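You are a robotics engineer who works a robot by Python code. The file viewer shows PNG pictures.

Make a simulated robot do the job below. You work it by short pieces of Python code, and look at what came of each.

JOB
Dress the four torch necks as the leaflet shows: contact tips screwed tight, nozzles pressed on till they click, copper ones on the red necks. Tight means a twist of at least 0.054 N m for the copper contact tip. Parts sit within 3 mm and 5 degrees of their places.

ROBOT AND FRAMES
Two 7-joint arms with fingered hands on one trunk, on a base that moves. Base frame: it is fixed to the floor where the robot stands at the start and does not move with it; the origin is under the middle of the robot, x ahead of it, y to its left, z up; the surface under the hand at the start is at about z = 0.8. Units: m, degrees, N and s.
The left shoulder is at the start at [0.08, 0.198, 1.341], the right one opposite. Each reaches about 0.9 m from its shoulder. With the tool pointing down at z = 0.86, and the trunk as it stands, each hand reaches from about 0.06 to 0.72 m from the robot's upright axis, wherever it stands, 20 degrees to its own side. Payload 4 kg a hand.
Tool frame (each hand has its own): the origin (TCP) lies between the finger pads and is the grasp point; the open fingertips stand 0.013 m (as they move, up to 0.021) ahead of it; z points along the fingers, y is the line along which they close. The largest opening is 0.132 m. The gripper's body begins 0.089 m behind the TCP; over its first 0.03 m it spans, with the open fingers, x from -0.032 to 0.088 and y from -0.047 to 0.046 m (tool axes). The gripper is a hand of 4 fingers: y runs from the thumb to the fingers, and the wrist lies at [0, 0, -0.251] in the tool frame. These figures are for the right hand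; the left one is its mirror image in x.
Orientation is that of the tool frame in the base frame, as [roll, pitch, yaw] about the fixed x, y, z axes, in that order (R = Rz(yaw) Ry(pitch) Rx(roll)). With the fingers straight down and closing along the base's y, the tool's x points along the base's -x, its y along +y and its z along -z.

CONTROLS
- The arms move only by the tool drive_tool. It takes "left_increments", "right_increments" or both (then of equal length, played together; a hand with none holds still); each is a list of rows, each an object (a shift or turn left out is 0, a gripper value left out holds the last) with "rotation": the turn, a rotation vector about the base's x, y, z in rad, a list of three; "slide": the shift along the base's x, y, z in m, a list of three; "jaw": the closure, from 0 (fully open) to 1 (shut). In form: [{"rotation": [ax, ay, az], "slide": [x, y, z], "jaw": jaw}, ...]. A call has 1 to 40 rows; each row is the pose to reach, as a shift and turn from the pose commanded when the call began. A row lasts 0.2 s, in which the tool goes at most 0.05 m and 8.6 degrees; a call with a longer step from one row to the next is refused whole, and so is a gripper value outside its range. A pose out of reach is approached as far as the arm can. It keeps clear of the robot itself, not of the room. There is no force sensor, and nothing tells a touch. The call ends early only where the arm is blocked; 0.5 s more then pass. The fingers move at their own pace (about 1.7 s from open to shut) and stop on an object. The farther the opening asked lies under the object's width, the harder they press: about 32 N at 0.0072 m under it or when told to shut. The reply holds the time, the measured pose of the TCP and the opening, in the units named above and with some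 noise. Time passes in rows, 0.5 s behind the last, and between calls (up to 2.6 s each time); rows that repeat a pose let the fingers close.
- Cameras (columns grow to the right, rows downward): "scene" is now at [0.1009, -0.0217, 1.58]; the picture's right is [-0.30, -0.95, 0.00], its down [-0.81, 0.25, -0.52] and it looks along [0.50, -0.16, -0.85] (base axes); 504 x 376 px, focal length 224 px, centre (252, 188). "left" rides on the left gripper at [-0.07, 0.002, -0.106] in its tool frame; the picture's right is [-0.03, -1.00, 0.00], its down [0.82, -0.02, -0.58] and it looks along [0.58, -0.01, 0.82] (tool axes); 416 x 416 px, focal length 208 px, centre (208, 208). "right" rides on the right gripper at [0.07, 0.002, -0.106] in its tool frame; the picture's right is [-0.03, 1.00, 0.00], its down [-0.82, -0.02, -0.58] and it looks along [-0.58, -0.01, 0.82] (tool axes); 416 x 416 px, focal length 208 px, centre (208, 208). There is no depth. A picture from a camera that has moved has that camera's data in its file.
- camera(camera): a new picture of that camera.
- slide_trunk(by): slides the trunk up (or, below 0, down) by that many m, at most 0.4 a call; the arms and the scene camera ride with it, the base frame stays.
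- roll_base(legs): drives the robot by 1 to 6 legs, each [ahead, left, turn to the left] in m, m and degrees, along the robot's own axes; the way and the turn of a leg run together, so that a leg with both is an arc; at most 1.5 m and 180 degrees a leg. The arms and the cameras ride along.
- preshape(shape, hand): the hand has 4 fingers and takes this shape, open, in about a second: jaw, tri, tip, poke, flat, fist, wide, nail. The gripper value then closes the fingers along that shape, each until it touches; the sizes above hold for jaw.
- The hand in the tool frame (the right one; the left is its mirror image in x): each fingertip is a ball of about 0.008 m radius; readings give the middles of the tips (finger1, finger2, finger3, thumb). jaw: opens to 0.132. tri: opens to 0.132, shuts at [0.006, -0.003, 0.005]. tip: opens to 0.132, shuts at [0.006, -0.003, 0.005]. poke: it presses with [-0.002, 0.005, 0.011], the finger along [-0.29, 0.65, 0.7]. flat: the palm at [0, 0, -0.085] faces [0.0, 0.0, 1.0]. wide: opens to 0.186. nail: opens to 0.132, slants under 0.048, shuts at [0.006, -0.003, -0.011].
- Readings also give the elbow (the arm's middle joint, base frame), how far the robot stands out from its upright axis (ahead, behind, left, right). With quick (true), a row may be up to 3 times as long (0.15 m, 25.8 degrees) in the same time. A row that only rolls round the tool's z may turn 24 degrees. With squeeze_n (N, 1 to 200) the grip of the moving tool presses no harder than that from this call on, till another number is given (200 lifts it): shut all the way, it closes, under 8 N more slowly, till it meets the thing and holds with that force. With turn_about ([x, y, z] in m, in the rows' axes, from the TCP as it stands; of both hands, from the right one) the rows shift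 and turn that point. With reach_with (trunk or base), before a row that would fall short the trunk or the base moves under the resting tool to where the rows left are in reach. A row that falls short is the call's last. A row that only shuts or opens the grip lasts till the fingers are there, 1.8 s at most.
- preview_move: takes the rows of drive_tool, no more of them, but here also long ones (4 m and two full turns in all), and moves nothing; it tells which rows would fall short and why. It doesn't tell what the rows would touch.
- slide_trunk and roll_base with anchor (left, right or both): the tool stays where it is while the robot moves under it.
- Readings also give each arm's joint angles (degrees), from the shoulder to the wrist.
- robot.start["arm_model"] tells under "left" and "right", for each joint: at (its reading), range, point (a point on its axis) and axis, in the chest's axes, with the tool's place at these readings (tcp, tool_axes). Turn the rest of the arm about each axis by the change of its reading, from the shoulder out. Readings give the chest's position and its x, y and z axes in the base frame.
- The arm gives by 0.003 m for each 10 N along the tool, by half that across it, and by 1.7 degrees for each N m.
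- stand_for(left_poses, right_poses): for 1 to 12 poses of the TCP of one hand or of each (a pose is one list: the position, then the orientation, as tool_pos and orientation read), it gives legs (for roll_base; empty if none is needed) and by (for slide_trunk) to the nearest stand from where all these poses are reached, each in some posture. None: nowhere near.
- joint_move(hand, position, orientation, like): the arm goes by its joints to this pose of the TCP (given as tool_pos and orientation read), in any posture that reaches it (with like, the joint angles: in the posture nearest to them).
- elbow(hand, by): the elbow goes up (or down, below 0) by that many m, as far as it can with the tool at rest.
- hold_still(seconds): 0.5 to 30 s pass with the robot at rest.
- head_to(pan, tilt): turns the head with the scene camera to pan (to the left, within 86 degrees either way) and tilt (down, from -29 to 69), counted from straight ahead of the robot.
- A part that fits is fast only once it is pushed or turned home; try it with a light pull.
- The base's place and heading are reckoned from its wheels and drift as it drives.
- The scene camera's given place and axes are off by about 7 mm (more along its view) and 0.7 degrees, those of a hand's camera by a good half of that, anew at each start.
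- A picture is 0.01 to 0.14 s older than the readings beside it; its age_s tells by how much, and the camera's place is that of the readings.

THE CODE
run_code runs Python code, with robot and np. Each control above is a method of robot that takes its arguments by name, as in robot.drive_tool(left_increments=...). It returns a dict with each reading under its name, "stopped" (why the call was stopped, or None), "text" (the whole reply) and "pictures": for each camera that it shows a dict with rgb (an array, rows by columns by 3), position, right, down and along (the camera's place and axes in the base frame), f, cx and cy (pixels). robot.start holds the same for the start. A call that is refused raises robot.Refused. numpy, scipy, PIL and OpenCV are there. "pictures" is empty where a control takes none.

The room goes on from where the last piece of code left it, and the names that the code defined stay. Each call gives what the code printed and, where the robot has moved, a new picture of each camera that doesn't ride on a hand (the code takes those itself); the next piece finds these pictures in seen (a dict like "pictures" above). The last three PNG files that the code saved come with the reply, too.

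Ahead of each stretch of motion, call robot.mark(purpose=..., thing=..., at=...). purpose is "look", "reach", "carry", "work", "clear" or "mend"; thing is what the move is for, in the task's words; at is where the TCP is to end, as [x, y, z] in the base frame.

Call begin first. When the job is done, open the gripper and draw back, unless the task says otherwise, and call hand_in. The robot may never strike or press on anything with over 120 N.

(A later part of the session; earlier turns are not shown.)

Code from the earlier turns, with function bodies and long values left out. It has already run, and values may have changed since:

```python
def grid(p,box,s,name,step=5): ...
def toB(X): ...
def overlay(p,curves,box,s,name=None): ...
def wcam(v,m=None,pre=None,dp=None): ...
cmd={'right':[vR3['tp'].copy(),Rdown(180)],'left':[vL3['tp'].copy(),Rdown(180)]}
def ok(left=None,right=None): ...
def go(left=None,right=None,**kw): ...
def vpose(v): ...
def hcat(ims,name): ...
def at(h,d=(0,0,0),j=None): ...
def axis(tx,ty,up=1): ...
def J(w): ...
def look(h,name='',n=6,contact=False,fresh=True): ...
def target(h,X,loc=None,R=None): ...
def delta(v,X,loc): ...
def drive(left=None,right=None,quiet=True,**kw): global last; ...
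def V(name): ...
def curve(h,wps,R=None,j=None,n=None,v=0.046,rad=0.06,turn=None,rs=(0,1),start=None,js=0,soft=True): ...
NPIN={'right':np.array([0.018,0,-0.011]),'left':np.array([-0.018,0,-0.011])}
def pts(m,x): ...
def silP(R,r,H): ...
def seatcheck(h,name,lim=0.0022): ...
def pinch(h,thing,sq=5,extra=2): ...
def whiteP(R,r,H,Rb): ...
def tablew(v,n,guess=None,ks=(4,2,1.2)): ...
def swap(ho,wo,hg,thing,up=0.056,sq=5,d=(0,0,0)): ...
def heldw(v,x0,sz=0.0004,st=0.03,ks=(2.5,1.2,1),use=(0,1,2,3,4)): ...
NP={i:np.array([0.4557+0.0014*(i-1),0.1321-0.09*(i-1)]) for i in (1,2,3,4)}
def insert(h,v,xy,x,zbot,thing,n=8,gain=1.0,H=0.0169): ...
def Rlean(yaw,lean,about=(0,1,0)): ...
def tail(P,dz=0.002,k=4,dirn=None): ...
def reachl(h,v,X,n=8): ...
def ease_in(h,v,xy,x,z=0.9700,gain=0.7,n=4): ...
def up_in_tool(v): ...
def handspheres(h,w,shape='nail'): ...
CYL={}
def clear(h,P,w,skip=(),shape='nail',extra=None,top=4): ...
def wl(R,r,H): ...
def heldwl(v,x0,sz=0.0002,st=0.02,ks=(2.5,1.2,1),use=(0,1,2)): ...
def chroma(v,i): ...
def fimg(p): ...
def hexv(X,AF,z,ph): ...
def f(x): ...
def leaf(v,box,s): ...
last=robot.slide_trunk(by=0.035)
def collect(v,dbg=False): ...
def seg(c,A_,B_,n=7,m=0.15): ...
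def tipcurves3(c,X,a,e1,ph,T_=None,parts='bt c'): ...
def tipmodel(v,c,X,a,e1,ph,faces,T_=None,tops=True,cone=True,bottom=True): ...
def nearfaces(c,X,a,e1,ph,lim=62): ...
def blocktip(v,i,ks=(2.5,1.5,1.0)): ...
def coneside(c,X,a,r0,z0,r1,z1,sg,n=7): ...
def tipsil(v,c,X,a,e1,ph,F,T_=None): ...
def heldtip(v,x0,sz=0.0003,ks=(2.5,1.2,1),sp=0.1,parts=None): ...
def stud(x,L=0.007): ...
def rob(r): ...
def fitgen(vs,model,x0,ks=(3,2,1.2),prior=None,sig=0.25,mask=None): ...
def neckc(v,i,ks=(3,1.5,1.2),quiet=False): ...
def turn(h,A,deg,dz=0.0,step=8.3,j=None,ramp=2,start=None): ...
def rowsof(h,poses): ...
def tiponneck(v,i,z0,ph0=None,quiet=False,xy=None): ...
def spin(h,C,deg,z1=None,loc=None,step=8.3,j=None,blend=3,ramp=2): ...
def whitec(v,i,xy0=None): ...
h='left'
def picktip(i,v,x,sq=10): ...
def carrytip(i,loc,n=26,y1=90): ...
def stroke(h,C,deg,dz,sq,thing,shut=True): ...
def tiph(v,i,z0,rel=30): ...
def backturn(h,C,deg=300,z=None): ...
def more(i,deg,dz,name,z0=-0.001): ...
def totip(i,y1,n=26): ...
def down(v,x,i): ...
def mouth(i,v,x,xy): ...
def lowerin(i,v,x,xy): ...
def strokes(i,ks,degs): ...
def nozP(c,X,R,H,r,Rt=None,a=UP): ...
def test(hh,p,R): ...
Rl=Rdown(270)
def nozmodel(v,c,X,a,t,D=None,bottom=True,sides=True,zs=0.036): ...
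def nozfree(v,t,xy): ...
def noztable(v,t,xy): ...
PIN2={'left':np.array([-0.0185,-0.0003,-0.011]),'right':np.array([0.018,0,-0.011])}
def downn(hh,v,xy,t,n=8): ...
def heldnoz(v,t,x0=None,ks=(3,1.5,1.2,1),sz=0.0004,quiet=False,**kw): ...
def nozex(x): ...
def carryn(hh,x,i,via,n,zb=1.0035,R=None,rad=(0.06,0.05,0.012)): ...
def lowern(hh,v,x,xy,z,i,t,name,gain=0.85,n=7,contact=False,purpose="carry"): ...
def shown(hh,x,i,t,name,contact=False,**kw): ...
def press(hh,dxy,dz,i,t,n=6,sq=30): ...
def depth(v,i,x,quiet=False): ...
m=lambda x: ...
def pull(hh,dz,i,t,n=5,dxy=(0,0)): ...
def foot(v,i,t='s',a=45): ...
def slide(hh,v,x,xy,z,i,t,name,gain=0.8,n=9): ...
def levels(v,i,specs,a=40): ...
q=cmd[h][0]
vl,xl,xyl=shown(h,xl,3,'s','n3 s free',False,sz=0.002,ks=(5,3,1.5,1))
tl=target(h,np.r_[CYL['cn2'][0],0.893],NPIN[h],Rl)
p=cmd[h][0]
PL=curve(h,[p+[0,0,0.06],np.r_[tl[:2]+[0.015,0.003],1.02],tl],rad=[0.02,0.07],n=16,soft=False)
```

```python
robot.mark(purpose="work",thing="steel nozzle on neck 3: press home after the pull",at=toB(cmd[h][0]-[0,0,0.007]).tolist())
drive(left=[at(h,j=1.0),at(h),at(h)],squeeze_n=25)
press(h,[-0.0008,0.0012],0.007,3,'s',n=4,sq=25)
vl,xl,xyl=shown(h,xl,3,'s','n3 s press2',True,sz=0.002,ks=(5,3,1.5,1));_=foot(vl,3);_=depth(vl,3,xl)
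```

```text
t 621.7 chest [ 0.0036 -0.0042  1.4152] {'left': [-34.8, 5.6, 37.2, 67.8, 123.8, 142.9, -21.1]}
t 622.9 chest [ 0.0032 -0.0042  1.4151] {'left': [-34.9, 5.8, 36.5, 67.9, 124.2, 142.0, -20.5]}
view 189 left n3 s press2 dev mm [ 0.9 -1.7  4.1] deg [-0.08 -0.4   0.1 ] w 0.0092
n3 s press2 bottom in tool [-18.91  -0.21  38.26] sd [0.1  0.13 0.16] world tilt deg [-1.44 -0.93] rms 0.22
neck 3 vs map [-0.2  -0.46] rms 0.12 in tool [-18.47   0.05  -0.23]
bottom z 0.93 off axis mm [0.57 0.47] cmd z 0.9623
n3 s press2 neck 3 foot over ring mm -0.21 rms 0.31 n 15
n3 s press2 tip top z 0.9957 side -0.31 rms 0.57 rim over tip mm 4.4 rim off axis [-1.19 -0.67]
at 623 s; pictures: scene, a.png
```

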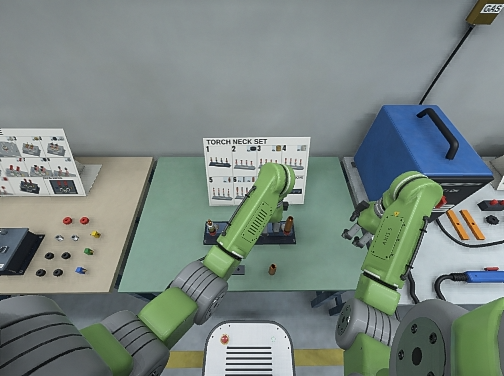

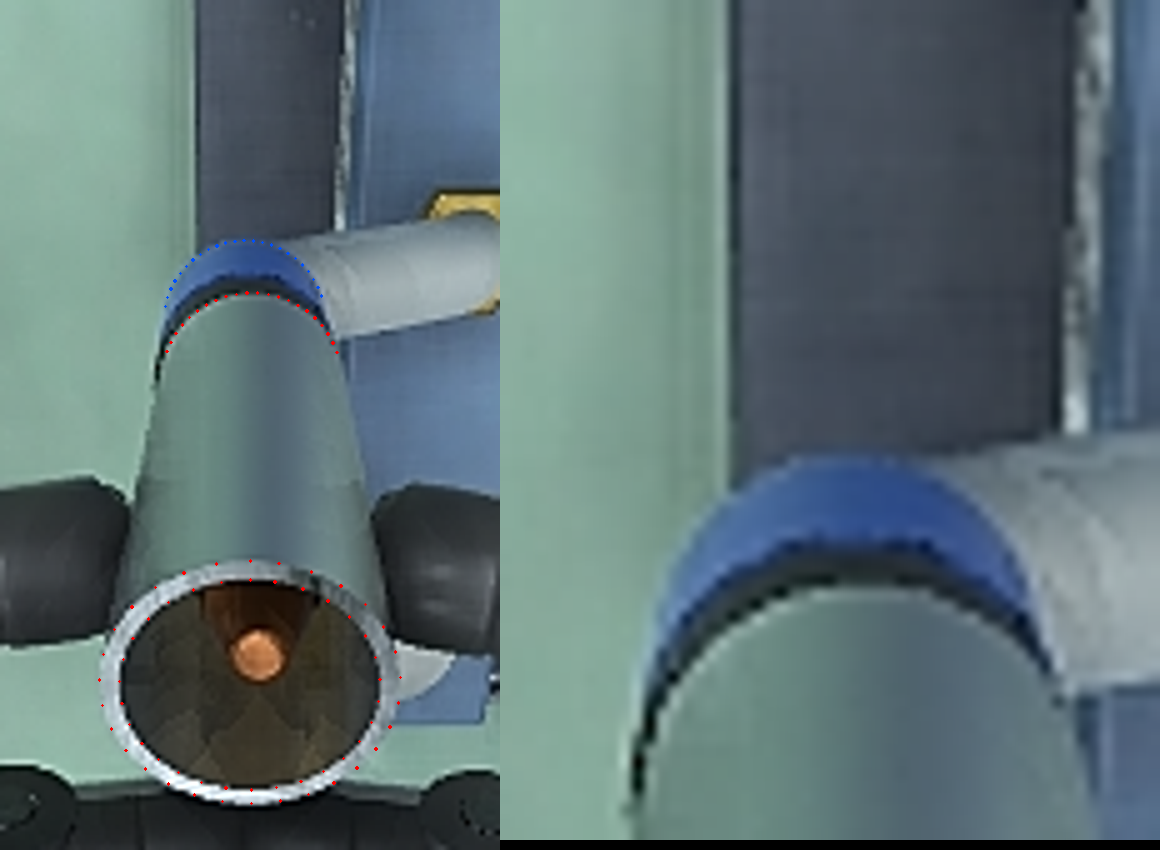

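```python
q=cmd[h][0]
robot.mark(purpose="clear",thing="steel nozzle on neck 3",at=toB(q+[0,0,0.045]).tolist())
go(left=[(q+[0.0005,0.0005,0.0015],Rl,None),(q+[0.0008,0.0008,0.003],Rl,None),(q+[0.0008,0.0008,0.003],Rl,J(0.036))])
vl,xl,xyl=shown(h,xl,3,'s','n3 s free2',False,sz=0.002,ks=(5,3,1.5,1));_=foot(vl,3);_=depth(vl,3,xl)
hcat([grid(V(n),(170,105,250,245),6,None) for n in ('n3 s free','n3 s press2','n3 s free2')],'a.png')
```

```text
t 624.7 chest [ 0.0047 -0.0041  1.4162] {'left': [-34.7, 5.5, 36.5, 68.1, 124.4, 142.1, -20.7]}
view 190 left n3 s free2 dev mm [ 0.  -0.9 -0.1] deg [-0.15  0.01  0.21] w 0.0354
n3 s free2 bottom in tool [-17.88  -0.25  36.42] sd [0.1  0.12 0.16] world tilt deg [-0.44 -0.69] rms 0.27
neck 3 vs map [-0.44  0.4 ] rms 0.1 in tool [-17.33   0.19  -1.39]
bottom z 0.9307 off axis mm [0.48 0.58] cmd z 0.9653
n3 s free2 neck 3 foot over ring mm 0.05 rms 0.2 n 13
n3 s free2 tip top z 0.9966 side 0.43 rms 0.61 rim over tip mm 4.23 rim off axis [-0.06 -0.27]
at 625 s; pictures: scene, a.png
```

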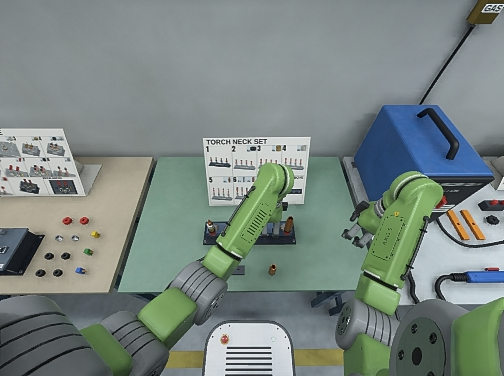

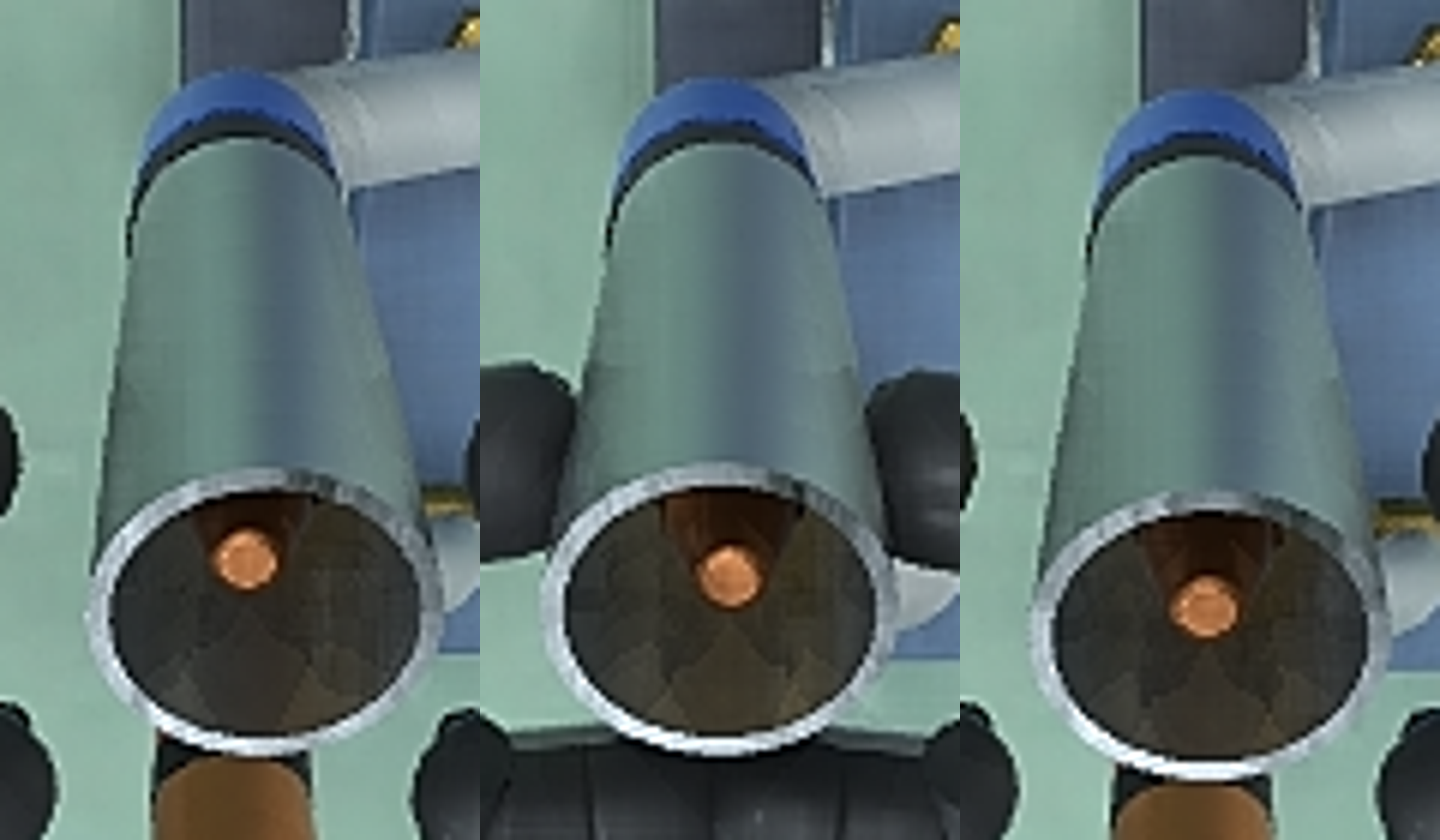

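```python
p=cmd[h][0]
go(left=curve(h,[p+[0,0,0.055]],n=6,soft=False))
v=look(h,'above3',n=12)
o=levels(v,4,[(0.013,0.920,1,3),(0.01224,0.9293,-1,3)]);o3=levels(v,3,[(0.013,0.920,1,3),(0.01224,0.9293,-1,3)])
o2=levels(V('n3 s free2'),3,[(0.013,0.920,1,3),(0.01224,0.9293,-1,3)])
hcat([grid(v,(165,80,255,290),4,None),overlay(v,o,(185,180,235,280),8.4)],'a.png')
```

```text
t 626.1 chest [ 0.0045 -0.0041  1.4162] {'left': [-34.8, 2.8, 49.9, 63.0, 113.8, 155.1, -31.2]}
view 191 left above3 dev mm [-0.8 -1.6  1. ] deg [-0.12 -0.07  0.12] w 0.0364
above3 4 [(np.float64(0.9213), 21), (np.float64(0.9295), 24)] view angle 32.9 az 92
above3 3 [(np.float64(0.9227), 23), (np.float64(0.9272), 23)] view angle 10.6 az 94
n3 s free2 3 [(np.float64(0.9207), 22), (np.float64(0.9282), 21)] view angle 15.1 az 94
at 626 s; pictures: scene, a.png
```

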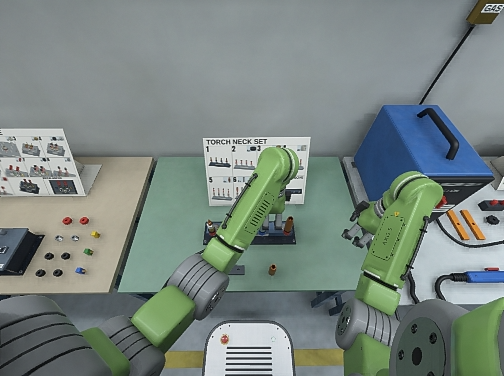

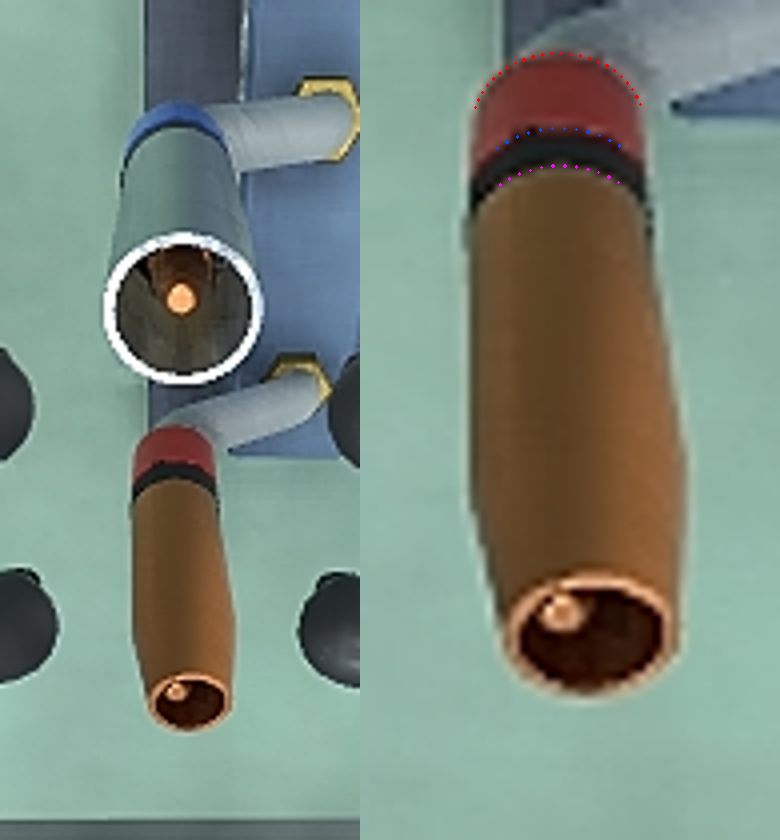

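```python
def onneck(v,i,t,x0=None,ks=(4,2.5,1.5,1)):
    c=wcam(v);xy,_=neckc(v,i,quiet=True)
    x0=np.r_[xy,0.931,0,0] if x0 is None else np.r_[xy,0.931,x0]
    m=lambda x:nozmodel(v,c,x[:3],axis(x[3],x[4]),t,zs=0.04)
    x,sd,e,E=fitgen(None,m,x0,ks=ks,prior=lambda x:np.r_[(x[2]-0.931)/0.001,x[3:5]/0.1])
    top=x[:3]+axis(x[3],x[4])*0.0701
    print(v['name'],'neck',i,'foot off',((x[:2]-xy)*1000).round(2),'z',round(x[2],4),'tilt',np.degrees(x[3:5]).round(1),'rim off',((top[:2]-xy)*1000).round(2),'rms',round(e,2));return x,pts(m,x),xy
x4,P4,xy4=onneck(v,4,'c',[0.035,0]);x3,P3,_=onneck(v,3,'s')
p=cmd[h][0];tg=p+delta(v,np.r_[xy4+[0.0003,0.0003],1.022],PIN2[h])
PL=curve(h,[tg],n=7)
print(tg,clear(h,PL+[(tg-[0,0,0.05],Rl,None)],0.036,top=5))
robot.mark(purpose="mend",thing="copper nozzle on neck 4: set straight",at=toB(tg-[0,0,0.05]).tolist())
PL=curve(h,[tg+[0,0,0.008],tg-[0,0,0.049]],rad=0.015,n=14)
assert clear(h,PL,0.036)>0.003
go(left=PL)
v=look(h,'n4 c mend0');x4,P4,xy4=onneck(v,4,'c',x4[3:5]);tp,tRm=vpose(v);print('axis in tool',tRm.T@(np.r_[xy4,0.973]-tp)*1000)
overlay(v,[P4],(150,100,270,270),5,'a.png')
```

```text
above3 neck 4 foot off [-0.13  0.65] z 0.9309 tilt [2.1 0.2] rim off [2.49 0.85] rms 0.26
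above3 neck 3 foot off [0.53 0.75] z 0.9315 tilt [-0.5 -0.9] rim off [-0.06 -0.33] rms 0.26
clear left [('noz4', np.float64(4.9), 7), ('stack4', np.float64(7.1), 7), ('tip4', np.float64(10.8), 7), ('noz3', np.float64(24.8), 0), ('tip3', np.float64(31.5), 0)]
[ 0.4611 -0.1528  1.0086] 0.004934893989762167
clear left [('noz4', np.float64(4.9), 8), ('stack4', np.float64(7.3), 13), ('tip4', np.float64(10.8), 8), ('noz3', np.float64(25.3), 0)]
t 629.2 chest [ 0.0047 -0.0046  1.4162] {'left': [-42.9, 21.9, 23.4, 60.1, 130.9, 133.1, -6.0]}
view 192 left n4 c mend0 dev mm [-0.3 -0.5  0.7] deg [-0.12 -0.04  0.14] w 0.0364
n4 c mend0 neck 4 foot off [-0.09  0.46] z 0.9311 tilt [2.2 0.2] rim off [2.56 0.68] rms 0.23
axis in tool [-17.2964  -0.2542 -11.184 ]
at 629 s; pictures: scene, a.png
```

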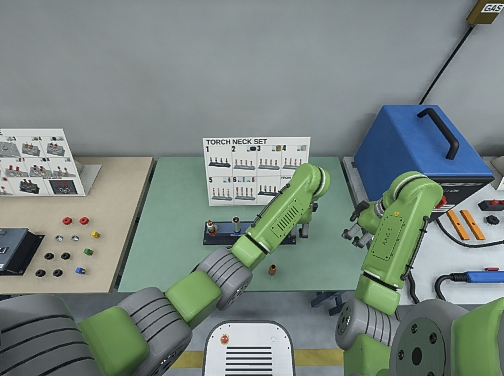

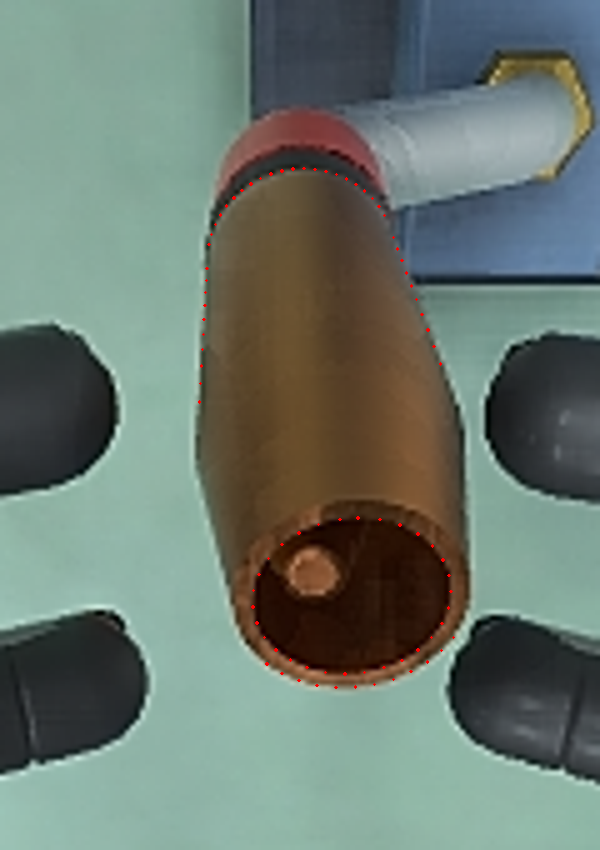

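```python
drive(left=[at(h,(0,-0.0005,0),j=1.0),at(h,(0,-0.0005,0)),at(h,(0,-0.0005,0))],squeeze_n=25)
v=look(h,'n4 c mend1',contact=True);x4,P4,xy4=onneck(v,4,'c',x4[3:5]*0.6,ks=(6,3,1.5,1))
overlay(v,[P4],(150,100,270,270),5,'a.png')
```

```text
t 630.9 chest [ 0.0047 -0.0045  1.4162] {'left': [-42.9, 21.9, 23.4, 60.1, 130.8, 133.1, -6.0]}
view 193 left n4 c mend1 dev mm [-0.1 -0.   0.9] deg [-0.13 -0.05  0.21] w 0.0117
n4 c mend1 neck 4 foot off [-0.09  3.56] z 0.9322 tilt [ 0.8 -1.8] rim off [0.86 1.4 ] rms 0.28
at 631 s; pictures: scene, a.png
```

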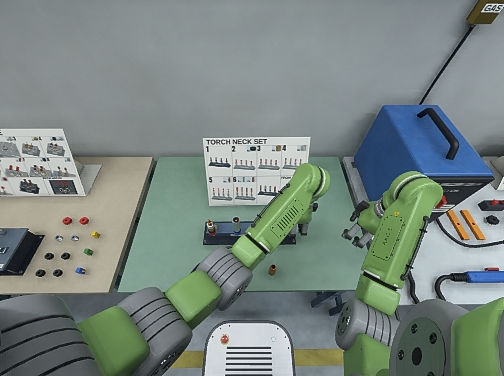

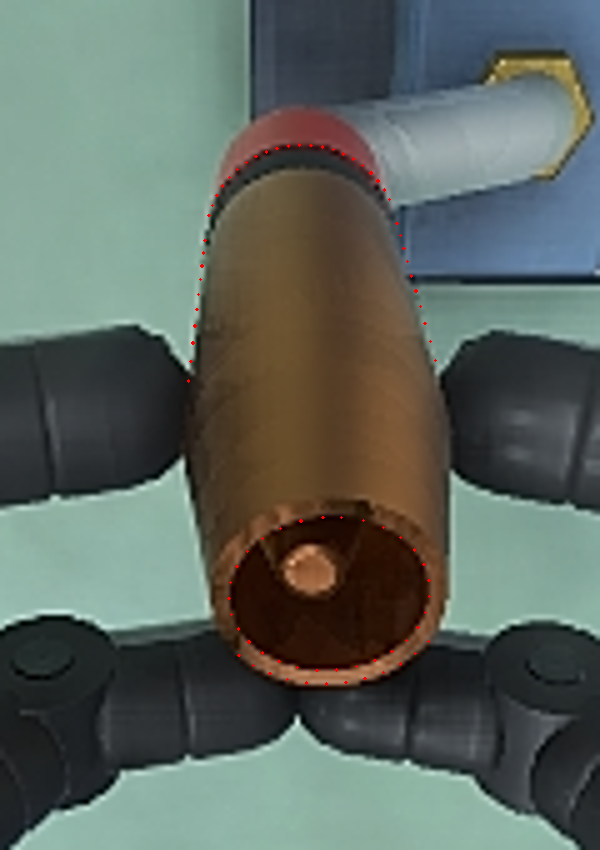

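```python
p=cmd[h][0];robot.mark(purpose="mend",thing="copper nozzle on neck 4: seat it straight",at=toB(p-[0,0,0.006]).tolist())
go(left=curve(h,[p+[-0.0003,0,-0.0062]],n=4,soft=False))
v=look(h,'n4 c mend2',contact=True);x4,P4,xy4=onneck(v,4,'c',[0.005,0.0],ks=(2.5,2,1.5,1));_=foot(v,4)
overlay(v,[P4],(150,100,270,270),5,'a.png')
```

```text
t 632.1 chest [ 0.0038 -0.0039  1.4153] {'left': [-42.9, 22.5, 22.7, 59.7, 131.3, 132.2, -5.3]}
view 194 left n4 c mend2 dev mm [ 0.4 -0.2  4.7] deg [-0.04 -0.19  0.34] w 0.0088
n4 c mend2 neck 4 foot off [0.07 0.51] z 0.9304 tilt [-0.6 -0.4] rim off [-0.64 -0.04] rms 0.23
n4 c mend2 neck 4 foot over ring mm -0.43 rms 0.2 n 16
at 632 s; pictures: scene, a.png
```

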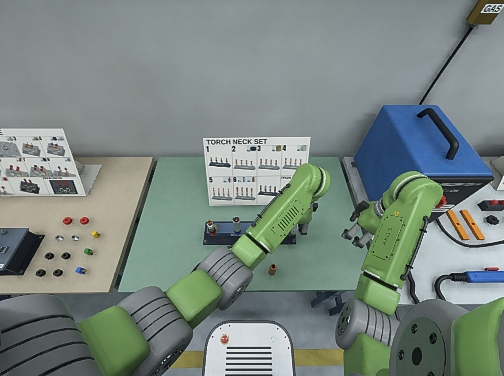

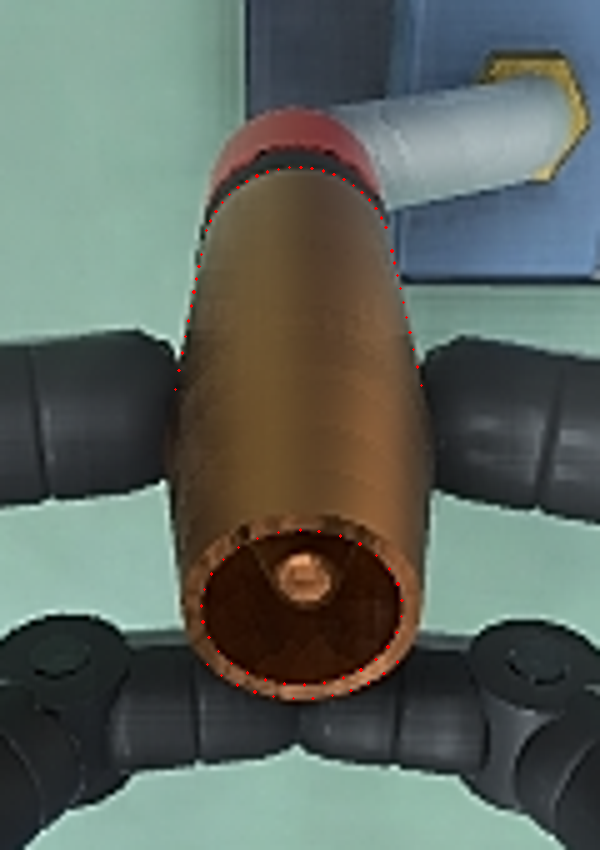

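```python
def letgo(i,t,dxy=(0.0004,0.0002),up=0.0032):
    q=cmd[h][0];R_=cmd[h][1];d=np.r_[dxy,up]
    robot.mark(purpose="clear",thing=f"{'steel' if t=='s' else 'copper'} nozzle on neck {i}",at=toB(q+[0,0,0.055]).tolist())
    go(left=[(q+d*0.5,R_,None),(q+d,R_,None),(q+d,R_,J(0.036))])
    v=look(h,f'n{i} final');x,P,xy=onneck(v,i,t,[0,0],ks=(2.5,2,1.5,1));_=foot(v,i)
    overlay(v,[P],(150,100,270,270),5,'a.png');top=x[:3]+axis(x[3],x[4])*0.0701
    return np.linalg.norm(top[:2]-xy-[0,0.0005]),x[2]
e,z=letgo(4,'c');assert e<0.0015 and z<0.9318
tl=target(h,np.r_[CYL['cn2'][0],0.893],NPIN[h],Rl);p=cmd[h][0]
PL=curve(h,[p+[0,0,0.065],np.r_[tl[:2]+[0.012,-0.005],1.02],tl],rad=[0.02,0.07],n=16,soft=False)
assert clear(h,PL+[(tl-[0,0,0.05],Rl,None)],0.036,top=6)>0.003 and ok(PL+[(tl-[0,0,0.05],Rl,None)])
robot.mark(purpose="reach",thing="second copper nozzle",at=toB(tl-[0,0,0.05]).tolist())
go(left=PL)
vl=look(h,'cn2 hover');xc,P1=noztable(vl,'c',CYL['cn2'][0]);overlay(vl,[P1],(130,70,290,250),4.5,'b.png')
```

```text
t 633.9 chest [ 0.0046 -0.0046  1.4153] {'left': [-42.8, 22.1, 22.9, 59.9, 131.4, 132.3, -5.5]}
view 195 left n4 final dev mm [0.7 0.5 0.4] deg [-0.16 -0.02  0.12] w 0.0361
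n4 final neck 4 foot off [0.11 0.61] z 0.9307 tilt [-0.4 -0.4] rim off [-0.34  0.16] rms 0.21
n4 final neck 4 foot over ring mm -0.28 rms 0.17 n 15
clear left [('noz4', np.float64(4.8), 0), ('cn2', np.float64(5.0), 16), ('stack4', np.float64(6.9), 0), ('tip4', np.float64(10.7), 0), ('col4', np.float64(31.6), 16), ('table', np.float64(33.3), 16)]
t 637.4 chest [ 0.0033 -0.0041  1.4151] {'left': [-49.0, -1.7, 22.7, 81.4, 134.2, 128.0, 3.5]}
view 196 left cn2 hover dev mm [-0.  -0.6  0.1] deg [-0.12 -0.02  0.11] w 0.0362
c [342.93 -85.77  -0.19] rms 0.29 grip pt in tool [-18.39   0.01  39.09]
at 637 s; pictures: scene, a.png, b.png
```

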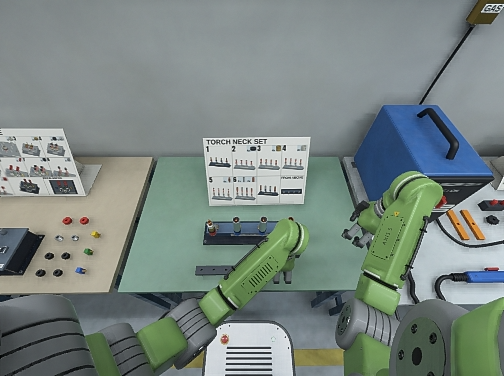

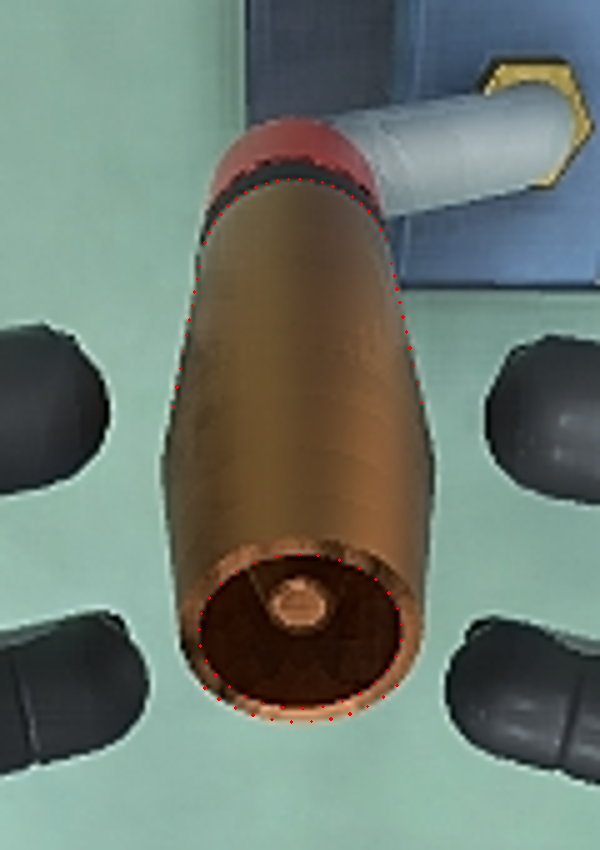

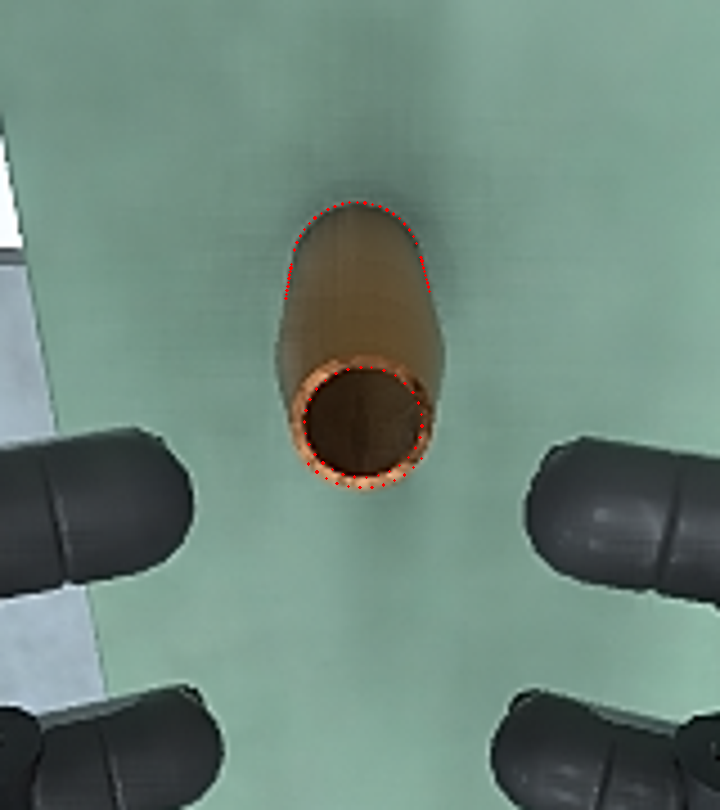

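```python
go(left=downn(h,vl,xc[:2],'c'))
vl=look(h,'cn2 at');xc,P1=noztable(vl,'c',xc[:2])
tp,tRm=vpose(vl);l=tRm.T@(np.r_[xc[:2],0.8432]-tp);d=tRm@np.r_[(l-PIN2[h])[:2],0]*0.8;d[2]=0;print(d*1000);assert np.linalg.norm(d)<0.0015
r=drive(left=[at(h,d,j=1.0),at(h,d),at(h,d)],squeeze_n=10);print(r['left_fingertips'])
vl=look(h,'cn2 grip');xl,P1=heldnoz(vl,'c');overlay(vl,[P1],(140,110,280,280),5,'b.png')
PL=carryn(h,xl,1,[np.array([0.385,0.02,1.01]),np.array([0.425,0.11,1.024])],24,rad=(0.06,0.06,0.03,0.012))
c1=clear(h,PL,0.024,extra=nozex(xl),skip=('cn2','table','tip1'),top=5)
print(max(np.linalg.norm(a[0]-b[0]) for a,b in zip(PL[1:],PL[:-1])),ok(PL))
```

```text
left d [ -0.2  -0.1 -49.9]
t 639.1 chest [ 0.0035 -0.0042  1.4151] {'left': [-49.1, 1.1, 16.1, 77.1, 141.6, 115.4, 11.0]}
view 197 left cn2 at dev mm [-1.1  0.4  0.5] deg [-0.12  0.    0.18] w 0.0362
c [342.62 -84.74  -0.9 ] rms 0.39 grip pt in tool [-18.98  -0.64  -9.9 ]
[0.2737 0.389  0.    ]
t 640.8 chest [ 0.0033 -0.0041  1.4151] {'left': [-49.0, 1.2, 16.0, 77.0, 141.7, 115.2, 11.0]}
[[-0.0178, 0.0204, -0.0111], [0.0185, 0.0062, -0.0097], [0.0186, -0.0069, -0.0101], [-0.0175, -0.0217, -0.0117]]
view 198 left cn2 grip dev mm [-0.3 -0.5 -0.3] deg [-0.14 -0.05  0.16] w 0.0132
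cn2 grip bottom in tool [-18.69  -0.34  31.56] sd [0.09 0.07 0.19] world tilt deg [-0.22  0.31] rms 0.23
clear left [('noz3', np.float64(21.4), 7), ('tip3', np.float64(28.4), 7), ('stack1', np.float64(30.0), 23), ('stack3', np.float64(35.3), 6), ('col4', np.float64(35.6), 3)]
0.02823761085034735 True
at 641 s; pictures: scene, b.png
```

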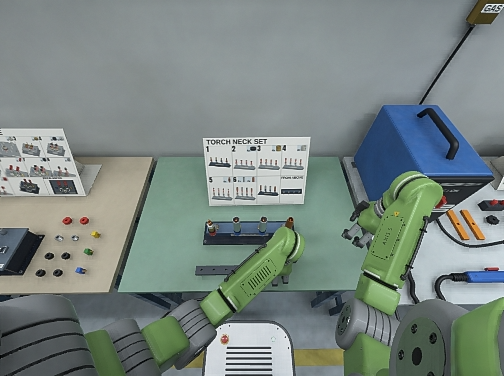

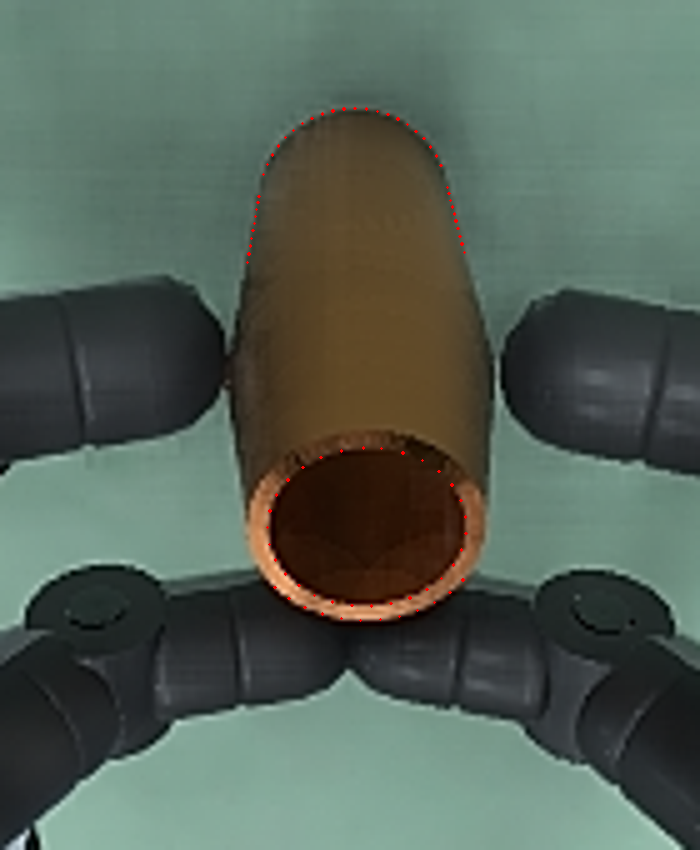

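```python
r=drive(left=[at(h,j=1.0),at(h)],squeeze_n=10);t=r['left_fingertips'];print(t);assert t[0][1]-t[3][1]<0.0395
robot.mark(purpose="carry",thing="copper nozzle to red neck 1",at=toB(PL[-1][0]).tolist())
go(PL);CYL.pop('cn2')
vl,xl,xyl=shown(h,xl,1,'c','n1 hover c')
```

```text
t 641.6 chest [ 0.0033 -0.0041  1.4151] {'left': [-49.0, 1.2, 16.0, 77.0, 141.7, 115.2, 11.0]}
[[-0.0183, 0.018, -0.0113], [0.0176, 0.0051, -0.0113], [0.0176, -0.0071, -0.0105], [-0.0191, -0.0181, -0.0108]]
t 646.7 chest [ 0.004  -0.0043  1.4158] {'left': [-12.2, -21.7, 72.6, 65.7, 111.2, 158.1, -56.5]}
view 199 left n1 hover c dev mm [ 0.8  1.  -1.3] deg [-0.2  -0.06  0.12] w 0.0097
n1 hover c bottom in tool [-17.96   1.29  31.93] sd [0.1  0.07 0.18] world tilt deg [0.31 1.19] rms 0.19
neck 1 vs map [0.05 0.61] rms 0.12 in tool [-18.7    0.18  65.8 ]
bottom z 1.0024 off axis mm [-1.17 -0.75] cmd z 1.0333
at 647 s; pictures: scene, a.png
```

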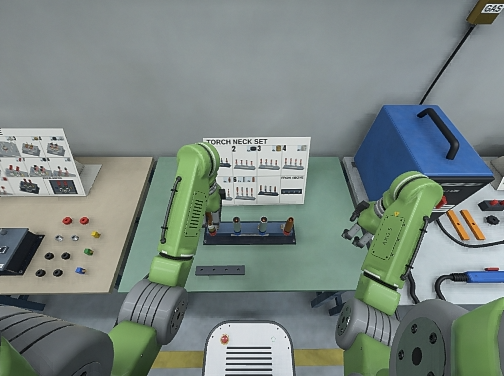

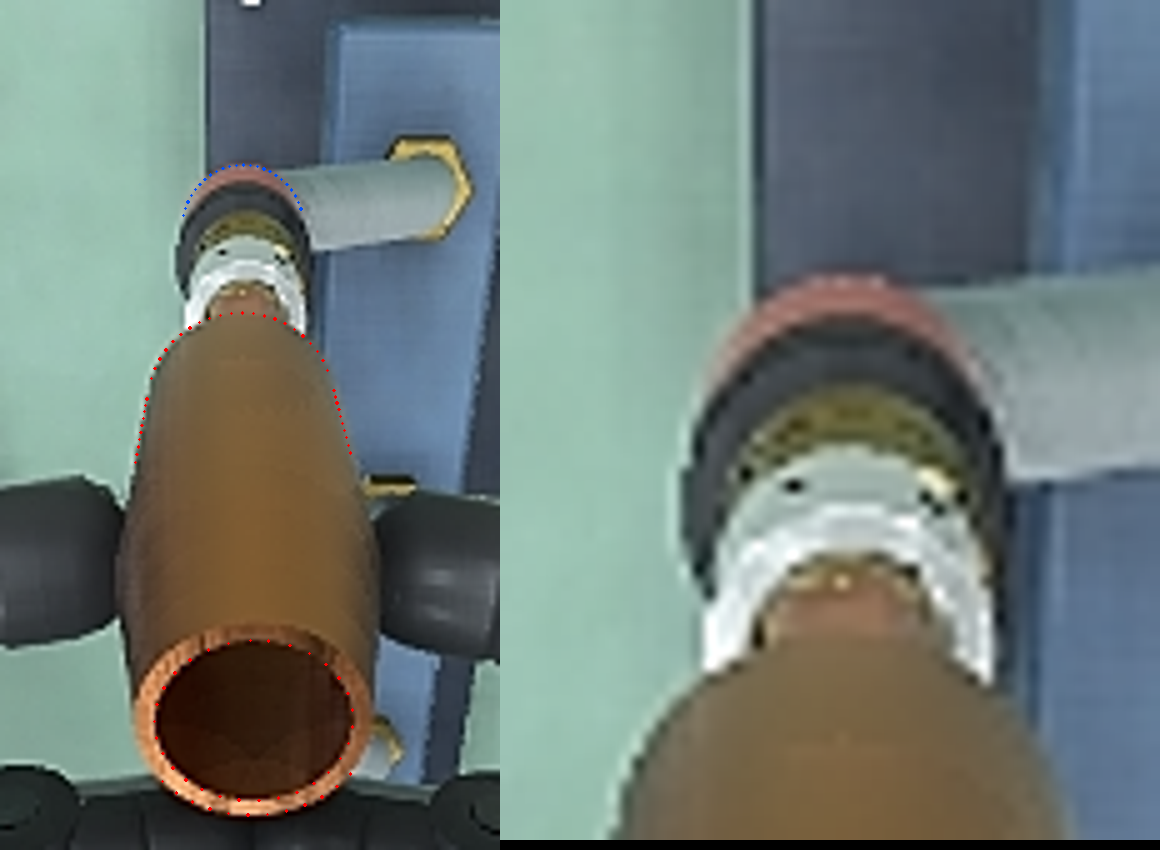

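```python
vl,xl,xyl=lowern(h,vl,xl,xyl+[0,0.0004],0.971,1,'c','n1 c mouth')
```

```text
d [  1.     0.98 -31.37]
t 648.5 chest [ 0.004  -0.0043  1.4158] {'left': [-12.1, -19.2, 63.2, 70.6, 116.2, 152.4, -51.5]}
view 200 left n1 c mouth dev mm [-0.5 -0.6  0.6] deg [-0.23 -0.02  0.2 ] w 0.0097
n1 c mouth bottom in tool [-17.86   1.3   32.11] sd [0.1  0.07 0.18] world tilt deg [0.27 1.2 ] rms 0.22
neck 1 vs map [0.35 0.16] rms 0.13 in tool [-18.19   0.01  35.51]
bottom z 0.9719 off axis mm [-1.3  -0.33] cmd z 1.0019
at 649 s; pictures: scene, a.png
```

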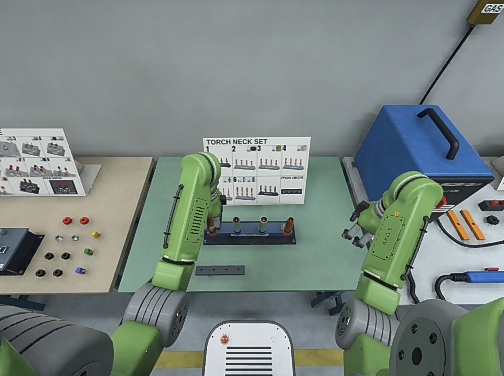

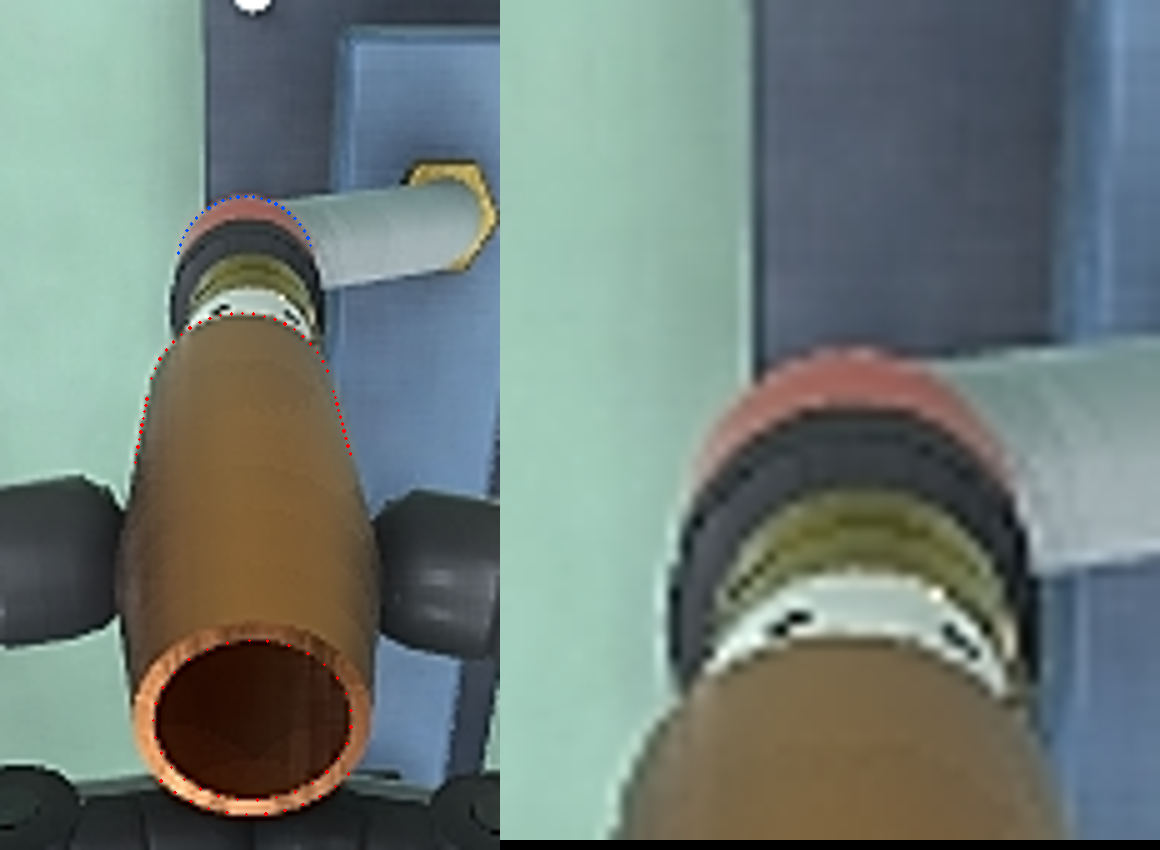

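```python
vl,xl,xyl=lowern(h,vl,xl,xyl+[0.0001,0.0004],0.9695,1,'c','n1 c mouth2',gain=0.9,n=3)
d=delta(vl,np.r_[xyl+[0.0001,0.0004],0.9695],xl[:3]);assert np.linalg.norm(d[:2])<0.0011
vl,xl,xyl=slide(h,vl,xl,xyl+[0.0001,0.0004],0.938,1,'c','n1 c brass');_=foot(vl,1)
```

```text
d [ 1.26  0.66 -2.4 ]
t 650.3 chest [ 0.004  -0.0043  1.4158] {'left': [-12.0, -19.5, 64.0, 69.3, 117.9, 150.4, -49.9]}
view 201 left n1 c mouth2 dev mm [-1.  -0.9 -0.5] deg [-0.21  0.07  0.12] w 0.0097
n1 c mouth2 bottom in tool [-17.96   1.24  32.12] sd [0.1  0.07 0.18] world tilt deg [0.26 1.14] rms 0.25
neck 1 vs map [0.21 0.18] rms 0.16 in tool [-17.76   1.09  32.51]
bottom z 0.9689 off axis mm [-0.15  0.2 ] cmd z 0.9995
d [  0.2    0.16 -30.89] drift [-0.11 -0.5 ]
t 652.4 chest [ 0.0038 -0.0036  1.4159] {'left': [-12.0, -17.1, 56.1, 72.0, 123.1, 144.0, -44.7]}
view 202 left n1 c brass dev mm [-0.6 -0.5  0.8] deg [-0.17  0.07  0.16] w 0.0094
n1 c brass bottom in tool [-18.37   1.62  31.86] sd [0.1  0.08 0.19] world tilt deg [-0.05  1.23] rms 0.23
neck 1 vs map [-0.19 -0.16] rms 0.11 in tool [-17.76   1.56   2.68]
bottom z 0.9393 off axis mm [-0.06  0.59] cmd z 0.9686
n1 c brass neck 1 foot over ring mm 7.69 rms 0.15 n 16
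at 652 s; pictures: scene, a.png
```

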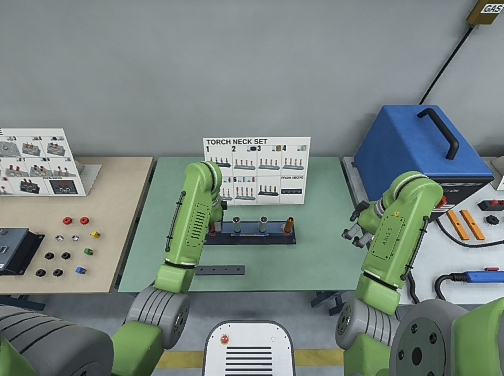

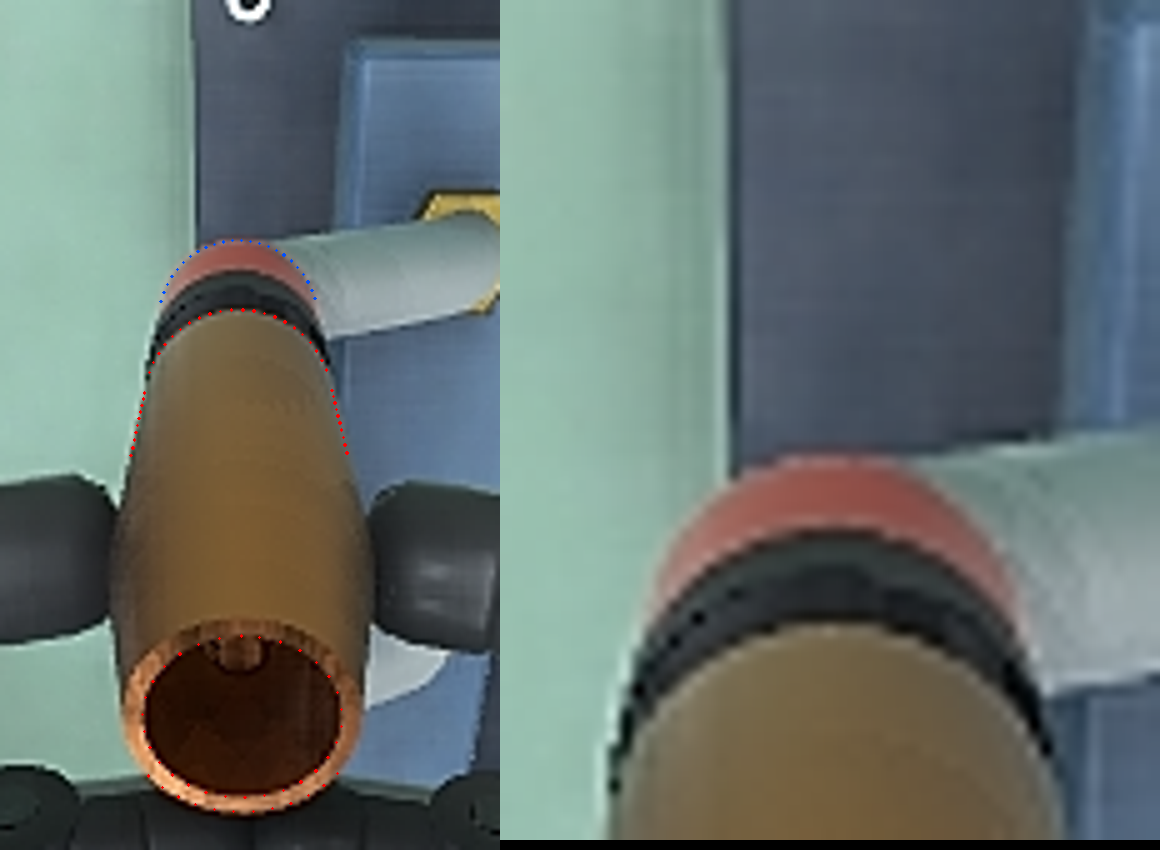

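```python
press(h,[0.0,-0.0006],0.0175,1,'c',n=8)
vl,xl,xyl=shown(h,xl,1,'c','n1 c press',True,sz=0.001);_=foot(vl,1);print(last['left_fingertips'])
```

```text
t 654.4 chest [ 0.001  -0.002   1.4167] {'left': [-12.4, -15.9, 53.2, 72.5, 124.6, 141.1, -42.3]}
view 203 left n1 c press dev mm [ 0.8 -0.   8.7] deg [ 0.39 -0.35  0.32] w 0.0107
n1 c press bottom in tool [-17.63   2.38  32.46] sd [0.11 0.08 0.3 ] world tilt deg [0.37 0.1 ] rms 0.39
neck 1 vs map [-0.17 -0.18] rms 0.1 in tool [-17.89   2.82  -6.77]
bottom z 0.9293 off axis mm [0.73 0.1 ] cmd z 0.9511
n1 c press neck 1 foot over ring mm -0.26 rms 0.55 n 13
[[-0.0173, 0.0202, -0.0114], [0.0183, 0.0048, -0.0123], [0.0178, -0.0069, -0.0119], [-0.0172, -0.0159, -0.0121]]
at 654 s; pictures: scene, a.png
```

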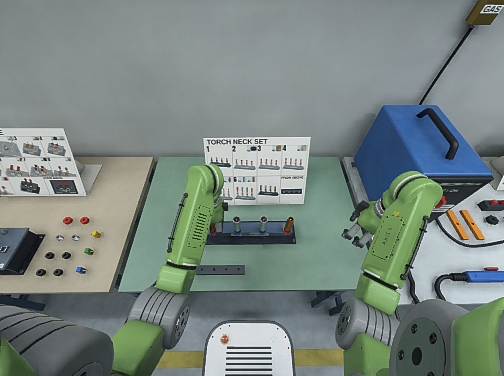

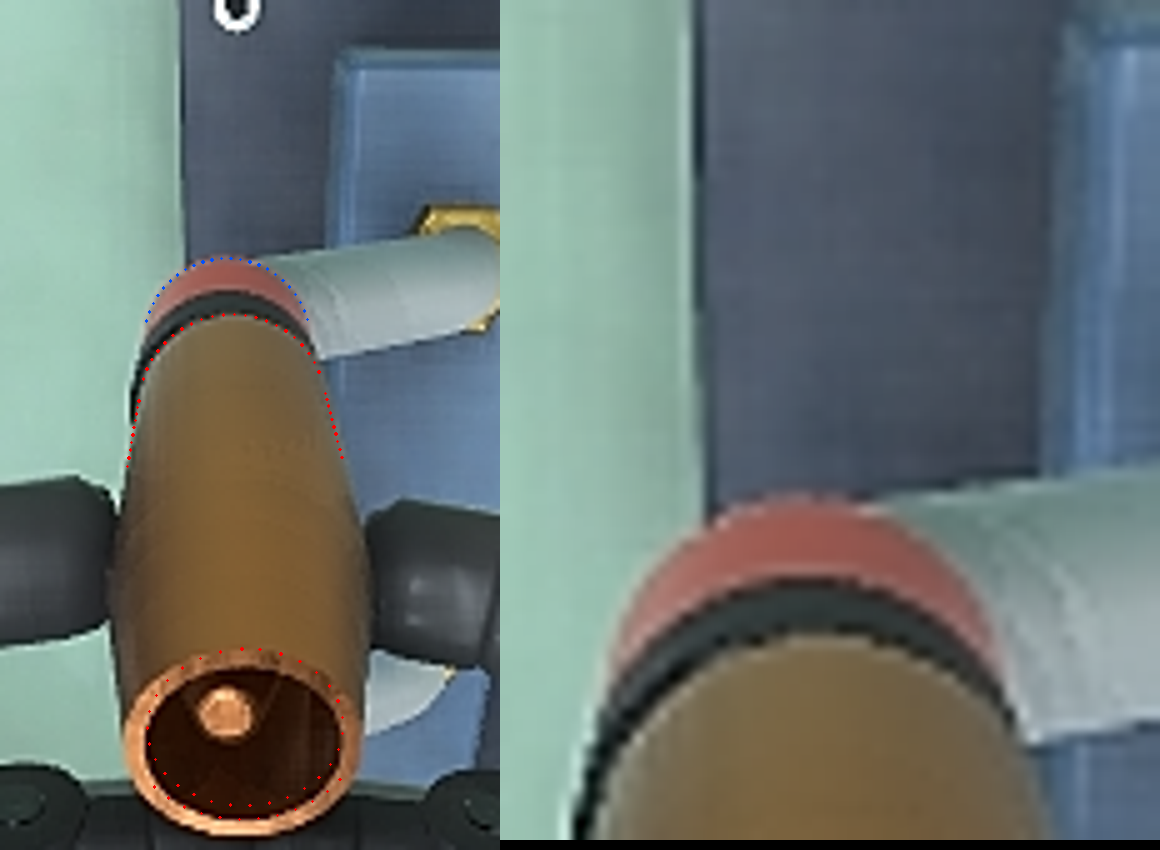

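```python
x1,P,xy=onneck(vl,1,'c',[0.01,0],ks=(2.5,2,1.5,1))
pull(h,0.0148,1,'c',n=6)
vl=look(h,'n1 c pull',contact=True);x1,P,xy=onneck(vl,1,'c',[0,0],ks=(2.5,2,1.5,1));_=foot(vl,1)
hcat([grid(V('n1 c press'),(170,105,250,250),6,None),overlay(vl,[P],(170,105,250,250),6)],'a.png')
```

```text
n1 c press neck 1 foot off [0.81 0.55] z 0.9308 tilt [ 0.2 -0.7] rim off [ 1.01 -0.26] rms 0.19
t 656.0 chest [ 0.0064 -0.0042  1.4153] {'left': [-12.0, -17.0, 54.7, 72.8, 124.3, 142.8, -43.7]}
view 204 left n1 c pull dev mm [-0.4 -0.2 -3.3] deg [-0.44  0.07  0.21] w 0.0082
n1 c pull neck 1 foot off [0.99 0.43] z 0.9308 tilt [-0.7 -1. ] rim off [ 0.09 -0.81] rms 0.26
n1 c pull neck 1 foot over ring mm 0.32 rms 0.61 n 13
at 656 s; pictures: scene, a.png
```

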